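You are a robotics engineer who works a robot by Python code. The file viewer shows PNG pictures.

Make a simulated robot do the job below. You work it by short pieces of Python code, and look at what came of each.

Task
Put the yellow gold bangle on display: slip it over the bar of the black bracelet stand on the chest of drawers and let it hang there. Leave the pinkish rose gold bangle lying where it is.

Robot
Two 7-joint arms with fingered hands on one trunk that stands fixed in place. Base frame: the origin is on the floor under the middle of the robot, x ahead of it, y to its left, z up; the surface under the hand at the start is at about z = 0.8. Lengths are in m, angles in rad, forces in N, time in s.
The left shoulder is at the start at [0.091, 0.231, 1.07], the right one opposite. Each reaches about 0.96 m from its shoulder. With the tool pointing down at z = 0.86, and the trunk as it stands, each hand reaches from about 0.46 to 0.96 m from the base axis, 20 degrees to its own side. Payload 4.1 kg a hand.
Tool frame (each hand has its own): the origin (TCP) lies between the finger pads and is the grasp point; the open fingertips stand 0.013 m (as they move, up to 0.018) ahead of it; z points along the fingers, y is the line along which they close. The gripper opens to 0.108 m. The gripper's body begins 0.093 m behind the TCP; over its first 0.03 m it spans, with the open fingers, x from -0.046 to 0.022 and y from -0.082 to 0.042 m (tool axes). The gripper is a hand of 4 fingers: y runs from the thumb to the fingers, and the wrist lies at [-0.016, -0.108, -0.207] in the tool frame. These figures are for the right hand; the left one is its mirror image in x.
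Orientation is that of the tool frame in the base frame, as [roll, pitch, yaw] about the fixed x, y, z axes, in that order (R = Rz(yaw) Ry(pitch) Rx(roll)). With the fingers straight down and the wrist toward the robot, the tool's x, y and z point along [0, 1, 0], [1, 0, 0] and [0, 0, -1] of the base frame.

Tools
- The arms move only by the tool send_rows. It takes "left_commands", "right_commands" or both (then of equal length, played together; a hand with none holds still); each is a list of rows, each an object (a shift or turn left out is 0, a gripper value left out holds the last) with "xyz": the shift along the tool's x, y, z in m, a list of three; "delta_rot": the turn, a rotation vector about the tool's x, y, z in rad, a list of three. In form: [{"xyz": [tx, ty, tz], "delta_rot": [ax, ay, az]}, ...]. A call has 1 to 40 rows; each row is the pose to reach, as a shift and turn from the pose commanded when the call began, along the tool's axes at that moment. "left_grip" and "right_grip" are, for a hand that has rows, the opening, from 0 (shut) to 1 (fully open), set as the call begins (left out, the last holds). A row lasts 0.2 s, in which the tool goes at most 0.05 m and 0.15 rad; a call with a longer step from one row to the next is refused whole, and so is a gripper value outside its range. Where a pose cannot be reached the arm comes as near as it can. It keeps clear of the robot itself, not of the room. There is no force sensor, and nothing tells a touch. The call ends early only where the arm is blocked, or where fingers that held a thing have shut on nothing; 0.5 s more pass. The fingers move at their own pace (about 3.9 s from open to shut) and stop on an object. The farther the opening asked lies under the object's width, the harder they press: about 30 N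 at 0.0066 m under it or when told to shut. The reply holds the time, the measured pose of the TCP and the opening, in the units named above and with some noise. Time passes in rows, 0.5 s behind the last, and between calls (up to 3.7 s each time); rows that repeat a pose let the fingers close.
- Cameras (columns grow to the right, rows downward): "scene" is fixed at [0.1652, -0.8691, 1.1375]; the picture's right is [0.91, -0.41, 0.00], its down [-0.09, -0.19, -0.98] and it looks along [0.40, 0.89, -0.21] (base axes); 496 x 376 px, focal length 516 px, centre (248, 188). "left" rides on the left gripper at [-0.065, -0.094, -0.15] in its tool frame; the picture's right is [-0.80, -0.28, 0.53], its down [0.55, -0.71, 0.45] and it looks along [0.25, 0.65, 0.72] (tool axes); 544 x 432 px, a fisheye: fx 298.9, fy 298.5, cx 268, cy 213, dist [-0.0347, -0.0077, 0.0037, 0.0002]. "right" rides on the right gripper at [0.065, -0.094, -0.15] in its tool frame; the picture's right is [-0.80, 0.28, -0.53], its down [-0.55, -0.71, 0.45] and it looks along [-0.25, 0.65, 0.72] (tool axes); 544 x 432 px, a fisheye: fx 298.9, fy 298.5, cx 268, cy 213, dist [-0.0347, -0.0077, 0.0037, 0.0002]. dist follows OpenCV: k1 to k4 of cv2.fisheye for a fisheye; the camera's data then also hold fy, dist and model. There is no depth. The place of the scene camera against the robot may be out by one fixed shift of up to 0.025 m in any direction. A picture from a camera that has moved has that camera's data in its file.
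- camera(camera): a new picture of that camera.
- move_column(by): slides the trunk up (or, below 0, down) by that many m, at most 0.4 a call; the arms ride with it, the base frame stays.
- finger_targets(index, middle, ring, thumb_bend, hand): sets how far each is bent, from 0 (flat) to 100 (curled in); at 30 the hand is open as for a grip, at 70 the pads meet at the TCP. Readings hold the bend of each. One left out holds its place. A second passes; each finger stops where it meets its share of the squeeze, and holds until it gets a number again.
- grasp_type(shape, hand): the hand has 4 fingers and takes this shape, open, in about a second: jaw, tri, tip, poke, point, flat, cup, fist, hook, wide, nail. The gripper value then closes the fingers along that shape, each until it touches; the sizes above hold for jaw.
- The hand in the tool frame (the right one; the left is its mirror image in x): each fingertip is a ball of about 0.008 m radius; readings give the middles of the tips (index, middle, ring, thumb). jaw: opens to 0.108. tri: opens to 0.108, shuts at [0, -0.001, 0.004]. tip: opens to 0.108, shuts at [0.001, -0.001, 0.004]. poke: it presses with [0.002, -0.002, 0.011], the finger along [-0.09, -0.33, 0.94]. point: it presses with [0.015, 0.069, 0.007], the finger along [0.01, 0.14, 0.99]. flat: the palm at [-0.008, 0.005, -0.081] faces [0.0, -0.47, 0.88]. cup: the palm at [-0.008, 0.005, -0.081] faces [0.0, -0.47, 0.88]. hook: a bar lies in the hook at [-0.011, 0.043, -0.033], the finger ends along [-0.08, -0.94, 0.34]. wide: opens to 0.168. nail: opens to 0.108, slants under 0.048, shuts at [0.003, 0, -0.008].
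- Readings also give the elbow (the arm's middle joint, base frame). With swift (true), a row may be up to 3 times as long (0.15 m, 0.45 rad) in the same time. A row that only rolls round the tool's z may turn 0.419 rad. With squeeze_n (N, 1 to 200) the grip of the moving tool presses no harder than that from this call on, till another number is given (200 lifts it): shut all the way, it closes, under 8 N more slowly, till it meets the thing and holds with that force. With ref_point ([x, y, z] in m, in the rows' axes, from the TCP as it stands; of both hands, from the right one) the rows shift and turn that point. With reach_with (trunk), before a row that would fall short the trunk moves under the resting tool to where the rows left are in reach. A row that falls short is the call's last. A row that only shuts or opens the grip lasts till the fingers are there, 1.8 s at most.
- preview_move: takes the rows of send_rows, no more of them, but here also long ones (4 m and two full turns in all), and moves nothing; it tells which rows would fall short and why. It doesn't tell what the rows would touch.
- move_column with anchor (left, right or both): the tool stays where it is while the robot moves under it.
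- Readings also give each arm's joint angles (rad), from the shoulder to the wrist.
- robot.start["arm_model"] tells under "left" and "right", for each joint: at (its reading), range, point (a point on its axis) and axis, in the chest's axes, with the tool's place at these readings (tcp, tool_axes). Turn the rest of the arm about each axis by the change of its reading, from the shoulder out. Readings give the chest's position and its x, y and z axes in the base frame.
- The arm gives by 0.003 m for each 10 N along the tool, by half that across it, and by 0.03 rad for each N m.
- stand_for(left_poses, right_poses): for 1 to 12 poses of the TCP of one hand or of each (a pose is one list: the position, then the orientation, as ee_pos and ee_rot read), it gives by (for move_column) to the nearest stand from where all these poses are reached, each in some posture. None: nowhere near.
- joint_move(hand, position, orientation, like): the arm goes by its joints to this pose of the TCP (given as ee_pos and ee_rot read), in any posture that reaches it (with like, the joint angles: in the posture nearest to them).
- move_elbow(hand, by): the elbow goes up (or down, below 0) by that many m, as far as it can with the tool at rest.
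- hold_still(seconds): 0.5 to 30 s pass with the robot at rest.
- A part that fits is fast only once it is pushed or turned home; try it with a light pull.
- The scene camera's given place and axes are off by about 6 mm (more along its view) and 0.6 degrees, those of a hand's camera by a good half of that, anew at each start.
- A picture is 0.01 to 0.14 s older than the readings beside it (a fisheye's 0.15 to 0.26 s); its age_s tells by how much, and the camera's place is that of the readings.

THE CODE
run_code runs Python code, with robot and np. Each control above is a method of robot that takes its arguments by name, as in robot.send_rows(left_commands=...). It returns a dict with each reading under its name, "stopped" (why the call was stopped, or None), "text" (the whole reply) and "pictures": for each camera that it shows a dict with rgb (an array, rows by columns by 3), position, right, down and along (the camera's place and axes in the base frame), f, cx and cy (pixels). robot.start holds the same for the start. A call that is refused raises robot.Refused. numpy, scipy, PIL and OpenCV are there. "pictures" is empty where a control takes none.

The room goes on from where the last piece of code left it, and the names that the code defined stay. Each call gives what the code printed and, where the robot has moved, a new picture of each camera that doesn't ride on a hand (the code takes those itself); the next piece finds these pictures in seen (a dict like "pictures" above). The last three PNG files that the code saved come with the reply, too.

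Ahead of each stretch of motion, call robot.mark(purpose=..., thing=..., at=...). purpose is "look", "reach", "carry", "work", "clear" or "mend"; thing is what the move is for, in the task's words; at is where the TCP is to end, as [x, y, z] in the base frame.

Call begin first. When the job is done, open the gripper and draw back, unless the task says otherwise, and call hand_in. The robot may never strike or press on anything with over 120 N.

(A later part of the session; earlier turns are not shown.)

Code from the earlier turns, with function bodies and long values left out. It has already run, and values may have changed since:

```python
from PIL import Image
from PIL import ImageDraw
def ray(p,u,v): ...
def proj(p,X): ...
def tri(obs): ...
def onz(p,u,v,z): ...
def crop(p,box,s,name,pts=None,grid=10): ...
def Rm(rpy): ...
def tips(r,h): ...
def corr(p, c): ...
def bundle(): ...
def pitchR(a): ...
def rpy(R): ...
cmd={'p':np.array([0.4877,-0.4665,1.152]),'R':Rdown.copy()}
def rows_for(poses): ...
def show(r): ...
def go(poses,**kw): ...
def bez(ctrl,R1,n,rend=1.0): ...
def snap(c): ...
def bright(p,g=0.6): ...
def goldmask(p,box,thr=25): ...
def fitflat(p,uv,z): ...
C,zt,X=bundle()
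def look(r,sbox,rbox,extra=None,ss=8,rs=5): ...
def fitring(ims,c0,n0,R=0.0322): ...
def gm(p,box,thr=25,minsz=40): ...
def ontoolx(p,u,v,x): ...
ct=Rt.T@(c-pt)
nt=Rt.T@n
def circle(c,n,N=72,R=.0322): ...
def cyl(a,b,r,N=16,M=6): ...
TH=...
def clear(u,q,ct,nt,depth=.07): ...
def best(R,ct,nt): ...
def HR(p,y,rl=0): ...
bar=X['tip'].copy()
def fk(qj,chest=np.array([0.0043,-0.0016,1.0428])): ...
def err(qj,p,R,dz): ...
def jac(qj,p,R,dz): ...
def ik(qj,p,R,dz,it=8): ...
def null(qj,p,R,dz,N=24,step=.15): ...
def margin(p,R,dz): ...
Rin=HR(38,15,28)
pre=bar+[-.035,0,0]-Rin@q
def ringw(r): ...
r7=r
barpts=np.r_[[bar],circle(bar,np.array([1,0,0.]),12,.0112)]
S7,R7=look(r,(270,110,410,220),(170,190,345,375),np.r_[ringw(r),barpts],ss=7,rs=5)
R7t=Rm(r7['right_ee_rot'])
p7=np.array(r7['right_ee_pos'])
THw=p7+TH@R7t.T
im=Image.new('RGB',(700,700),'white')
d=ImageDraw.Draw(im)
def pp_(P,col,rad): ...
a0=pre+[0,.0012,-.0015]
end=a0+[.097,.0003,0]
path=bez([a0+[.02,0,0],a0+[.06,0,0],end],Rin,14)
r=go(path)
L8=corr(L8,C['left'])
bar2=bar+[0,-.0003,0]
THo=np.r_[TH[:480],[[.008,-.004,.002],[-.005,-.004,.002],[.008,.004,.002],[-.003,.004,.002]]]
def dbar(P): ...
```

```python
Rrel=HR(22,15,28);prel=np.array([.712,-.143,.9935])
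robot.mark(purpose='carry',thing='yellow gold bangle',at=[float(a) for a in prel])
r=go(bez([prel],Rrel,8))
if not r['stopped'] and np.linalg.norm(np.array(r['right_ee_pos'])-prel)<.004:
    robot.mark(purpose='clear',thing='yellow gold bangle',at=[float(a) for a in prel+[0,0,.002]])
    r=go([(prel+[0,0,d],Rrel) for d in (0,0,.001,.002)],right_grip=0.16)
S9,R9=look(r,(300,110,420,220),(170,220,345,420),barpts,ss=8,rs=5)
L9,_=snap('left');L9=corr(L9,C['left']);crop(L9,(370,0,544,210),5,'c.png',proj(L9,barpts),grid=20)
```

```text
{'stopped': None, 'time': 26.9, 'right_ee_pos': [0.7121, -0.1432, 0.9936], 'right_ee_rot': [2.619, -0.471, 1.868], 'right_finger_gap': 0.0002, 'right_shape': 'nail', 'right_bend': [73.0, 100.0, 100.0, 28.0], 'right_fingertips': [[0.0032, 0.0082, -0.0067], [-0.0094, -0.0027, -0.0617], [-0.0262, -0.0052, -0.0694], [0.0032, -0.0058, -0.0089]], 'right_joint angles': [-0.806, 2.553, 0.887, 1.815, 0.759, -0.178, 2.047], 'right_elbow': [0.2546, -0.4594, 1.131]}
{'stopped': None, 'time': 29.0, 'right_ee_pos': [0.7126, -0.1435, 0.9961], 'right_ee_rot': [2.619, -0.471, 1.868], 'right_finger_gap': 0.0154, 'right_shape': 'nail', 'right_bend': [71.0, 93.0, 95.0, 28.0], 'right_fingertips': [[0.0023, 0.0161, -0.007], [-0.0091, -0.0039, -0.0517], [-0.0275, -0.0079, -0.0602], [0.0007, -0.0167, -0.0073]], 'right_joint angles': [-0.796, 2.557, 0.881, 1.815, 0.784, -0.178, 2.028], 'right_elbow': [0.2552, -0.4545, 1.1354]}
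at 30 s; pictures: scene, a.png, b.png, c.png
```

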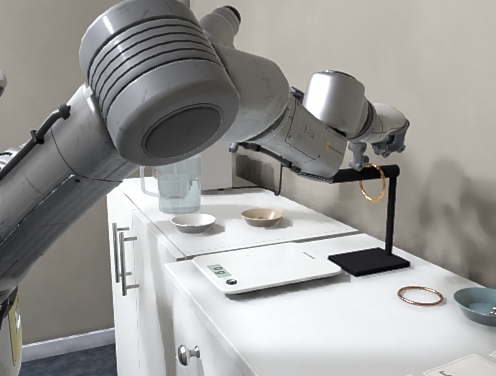

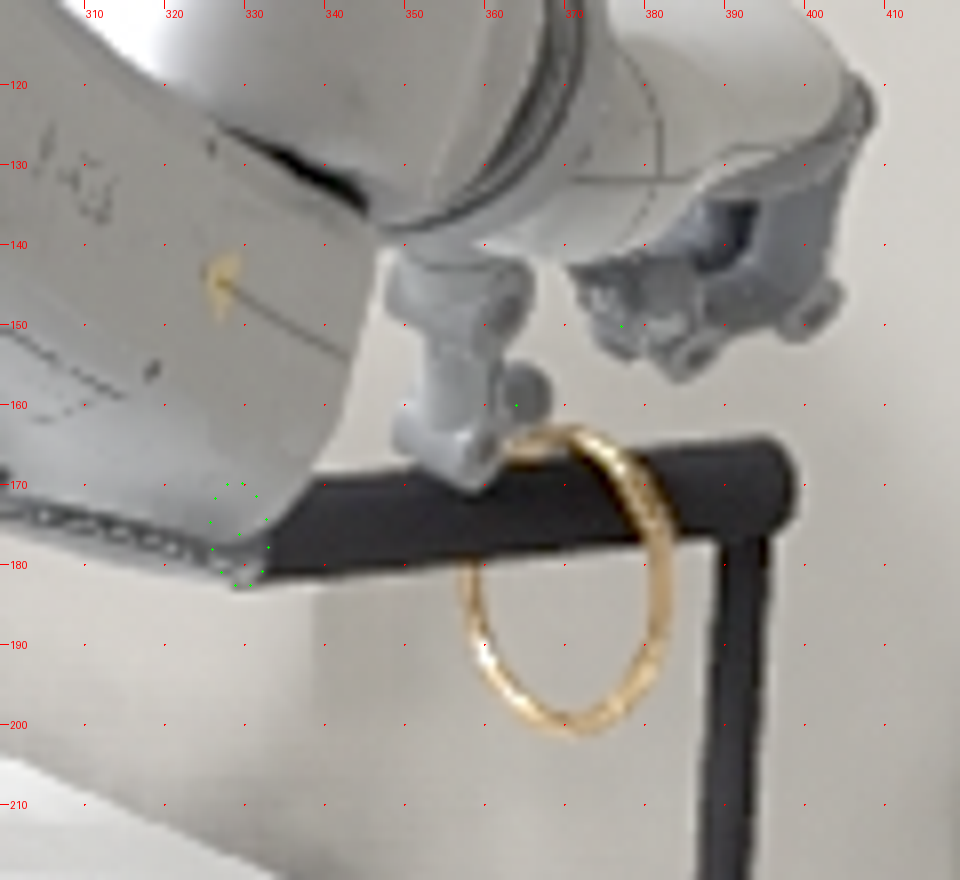

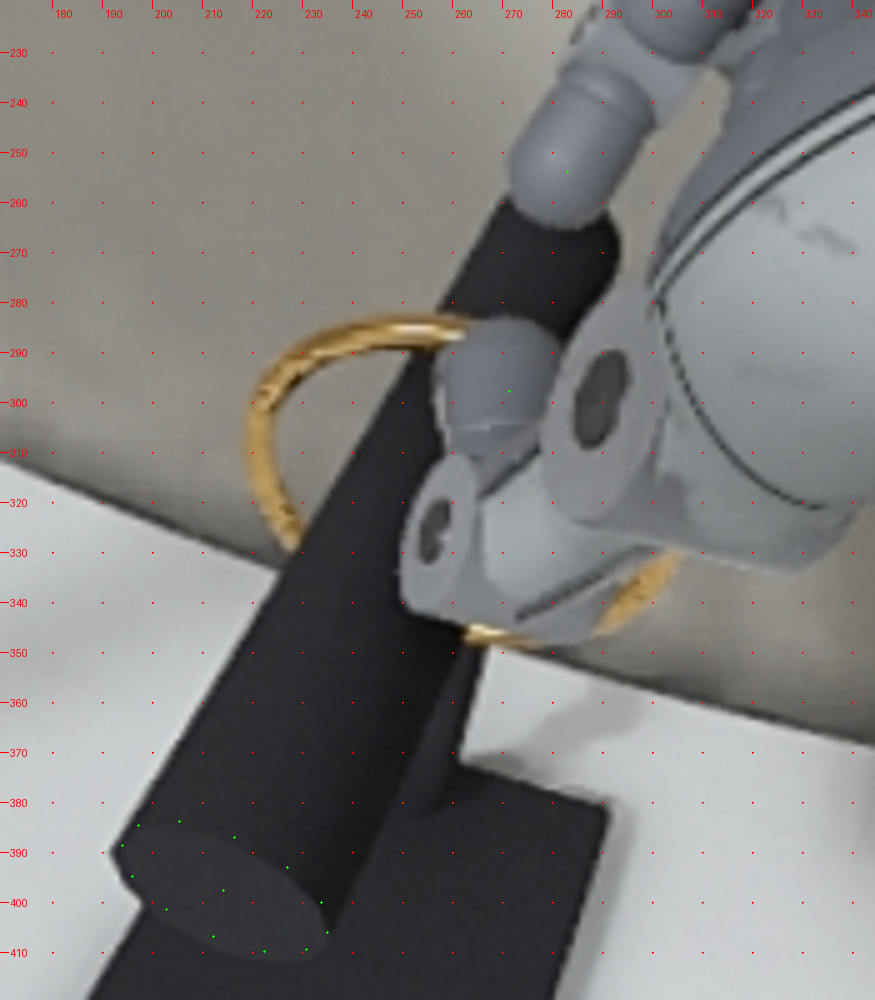

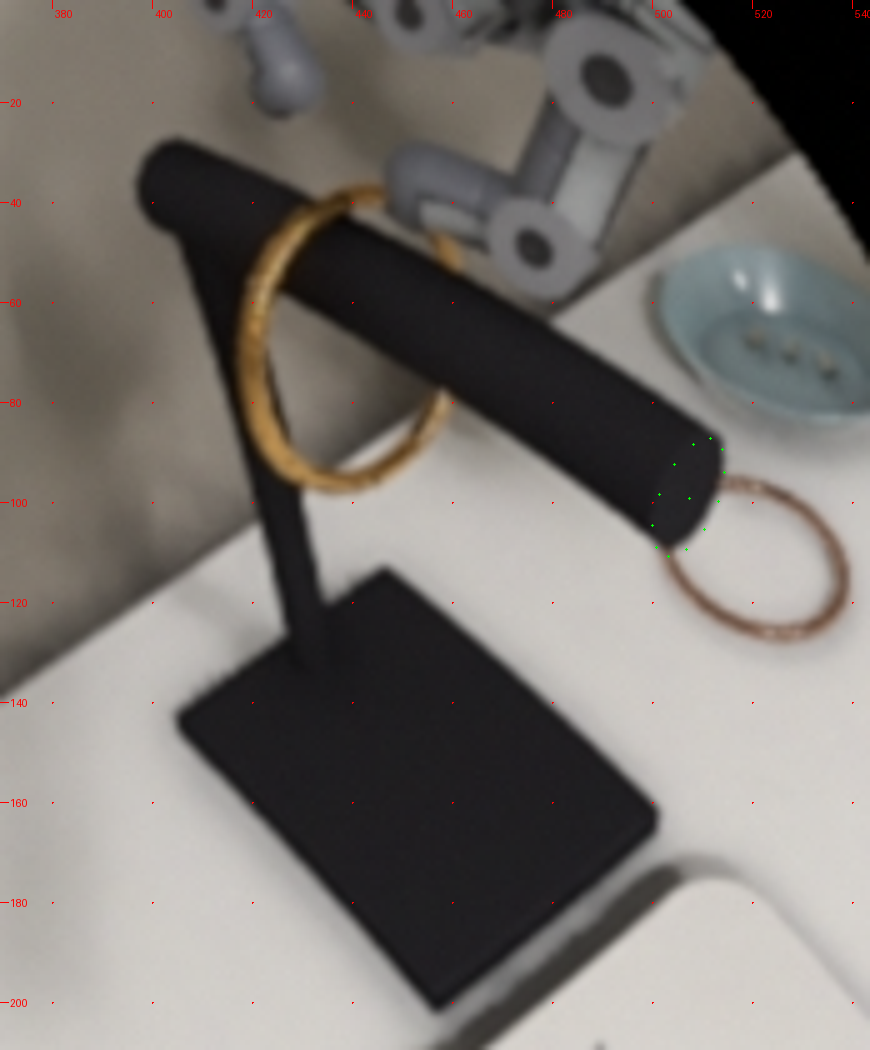

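```python
p0=cmd['p'].copy()
D=[[-.003,-.001,.005],[-.009,-.004,.015],[-.02,-.012,.03],[-.036,-.026,.045],[-.056,-.046,.058],[-.077,-.07,.067],[-.096,-.093,.073],[-.111,-.112,.076],[-.121,-.125,.078],[-.125,-.13,.078]]
path=[(p0+d,Rrel) for d in D]
pv=robot.preview_move(right_commands=rows_for(path))['text'];print(pv)
if pv.startswith('every'):
    robot.mark(purpose='clear',thing='yellow gold bangle',at=[float(a) for a in path[-1][0]])
    r=go(path,right_grip=1.0)
    Sa,_=snap('scene');Ra,_=snap('right');La,_=snap('left')
    Sa,Ra,La=corr(Sa,C['scene']),corr(Ra,C['right']),corr(La,C['left'])
    ref=np.r_[barpts,circle(X['rose'],np.array([0,0,1.]),18),[X[k] for k in('b_fl','b_fr','b_bl','b_br')]]
    crop(Sa,(300,130,470,320),5,'a.png',proj(Sa,ref));crop(Ra,(0,0,544,432),2,'b.png',grid=0);crop(La,(370,0,544,210),5,'c.png',proj(La,ref),grid=20)
```

```text
every row is in reach
right fingertips at the last pose, as now bent (base frame): [[0.598, -0.275, 1.087], [0.567, -0.308, 1.108], [0.565, -0.328, 1.105], [0.569, -0.277, 1.073]]
{'stopped': None, 'time': 33.1, 'right_ee_pos': [0.5916, -0.27, 1.0739], 'right_ee_rot': [2.609, -0.472, 1.872], 'right_finger_gap': 0.1026, 'right_shape': 'nail', 'right_bend': [31.0, 93.0, 95.0, 32.0], 'right_fingertips': [[-0.0002, 0.0589, 0.0042], [-0.009, -0.004, -0.0503], [-0.0275, -0.0079, -0.0602], [-0.0073, -0.0609, 0.0021]], 'right_joint angles': [-0.058, 2.302, 0.208, 1.799, -0.262, 0.351, 3.037], 'right_elbow': [0.1088, -0.5232, 1.1388]}
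at 33 s; pictures: scene, a.png, b.png, c.png
```

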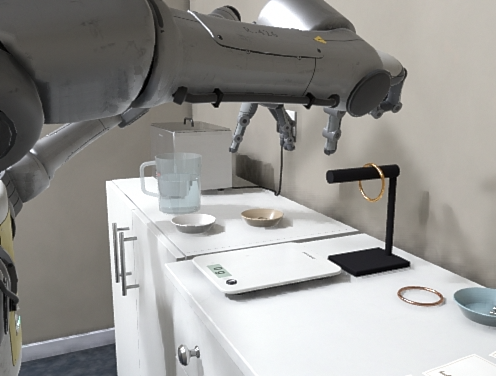

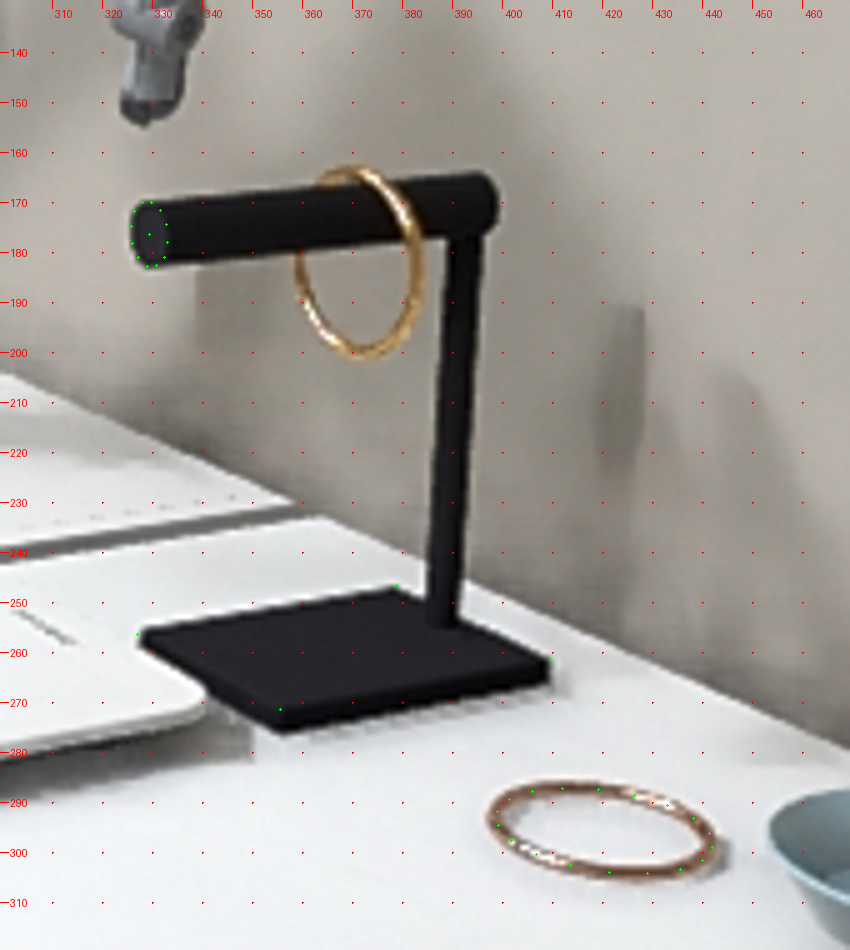

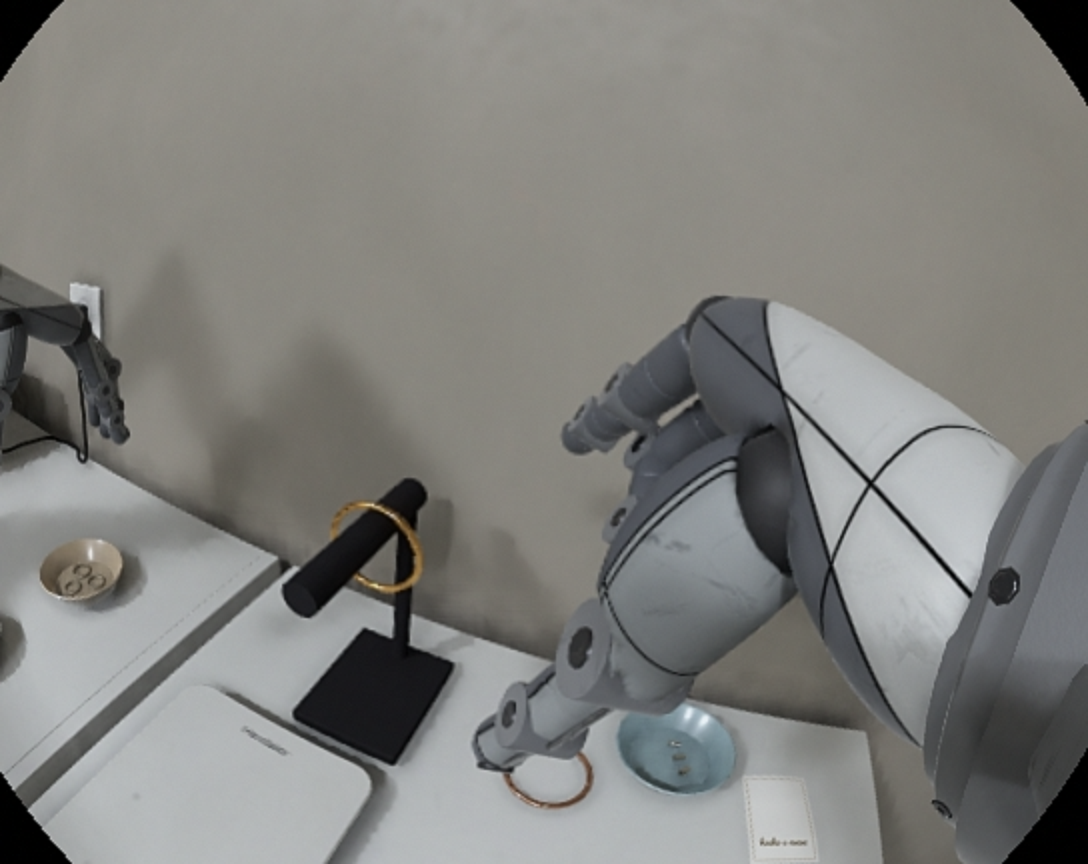

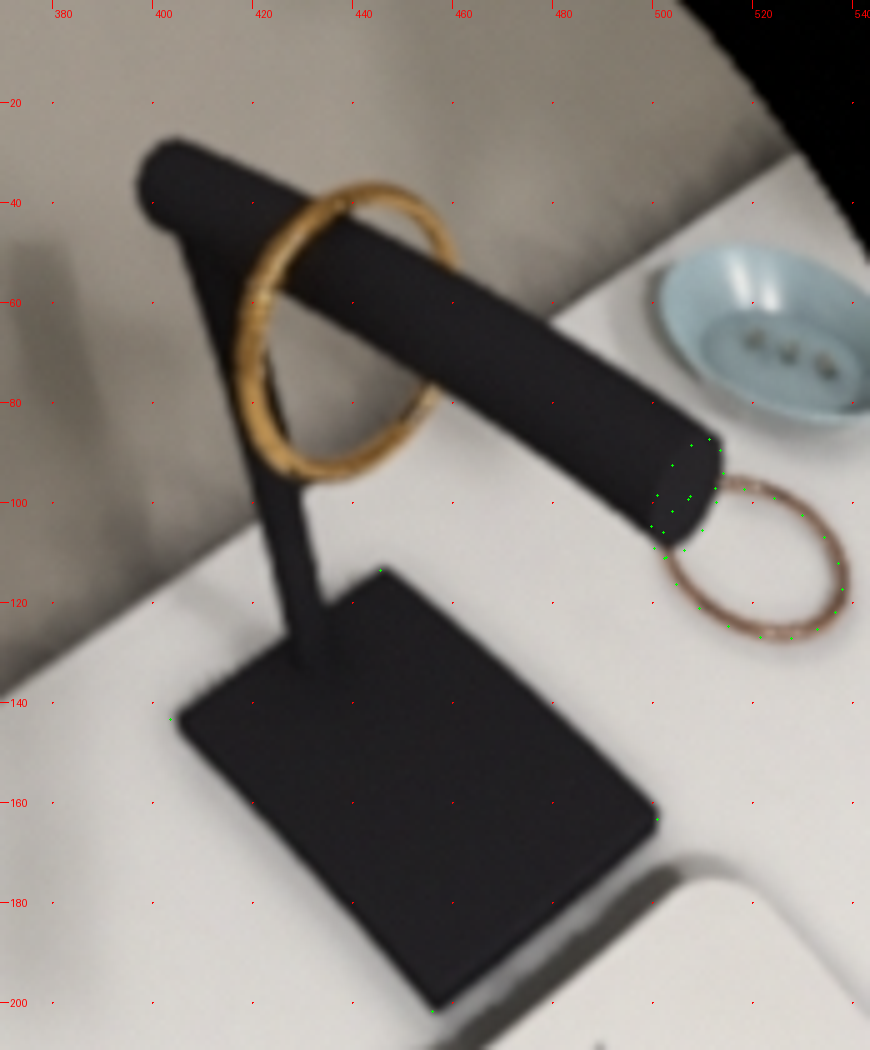

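```python
print(gm(La,(410,25,470,105),45).mean(0),gm(Sa,(352,158,390,206),35,8).mean(0))
r=robot.hold_still(seconds=1.0);show(r)
Lb,_=snap('left');Sb,_=snap('scene')
print(gm(Lb,(410,25,470,105),45).mean(0),gm(Sb,(352,158,390,206),35,8).mean(0))
im=np.concatenate([La['rgb'][20:115,395:480],Lb['rgb'][20:115,395:480]],1)
Image.fromarray(im).resize((1020,570),Image.BICUBIC).save('a.png')
```

```text
[433.1126  65.2538] [374.4815 184.1185]
{'stopped': None, 'time': 34.1, 'right_ee_pos': [0.5873, -0.2737, 1.0743], 'right_ee_rot': [2.616, -0.471, 1.866], 'right_finger_gap': 0.1026, 'right_shape': 'nail', 'right_bend': [31.0, 93.0, 95.0, 32.0], 'right_fingertips': [[-0.0002, 0.0589, 0.0042], [-0.009, -0.004, -0.0503], [-0.0275, -0.0079, -0.0602], [-0.0073, -0.0609, 0.0021]], 'right_joint angles': [-0.028, 2.302, 0.176, 1.805, -0.264, 0.36, 3.035], 'right_elbow': [0.1048, -0.5193, 1.1399]}
[432.8276  65.3569] [374.4275 184.1004]
at 34 s; pictures: scene, a.png
```

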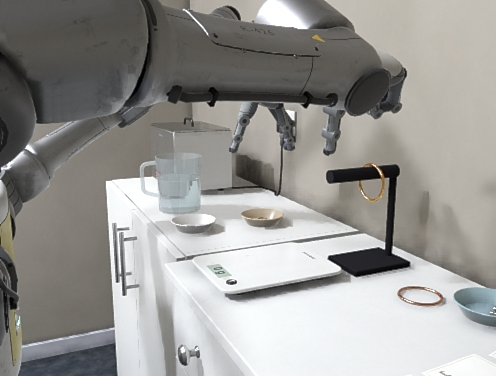

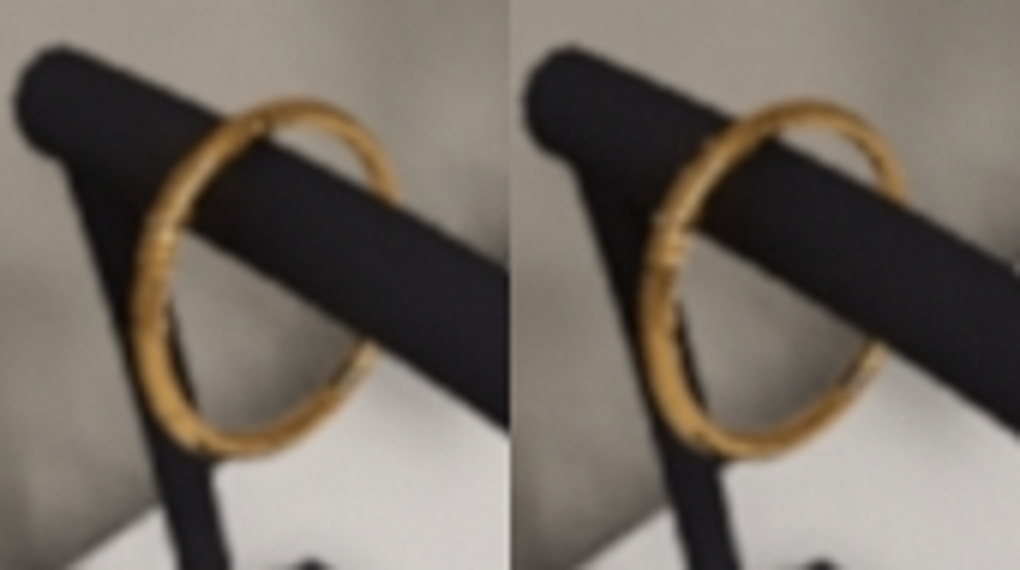

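Request:
hand_in()

```text
Handed in.
```

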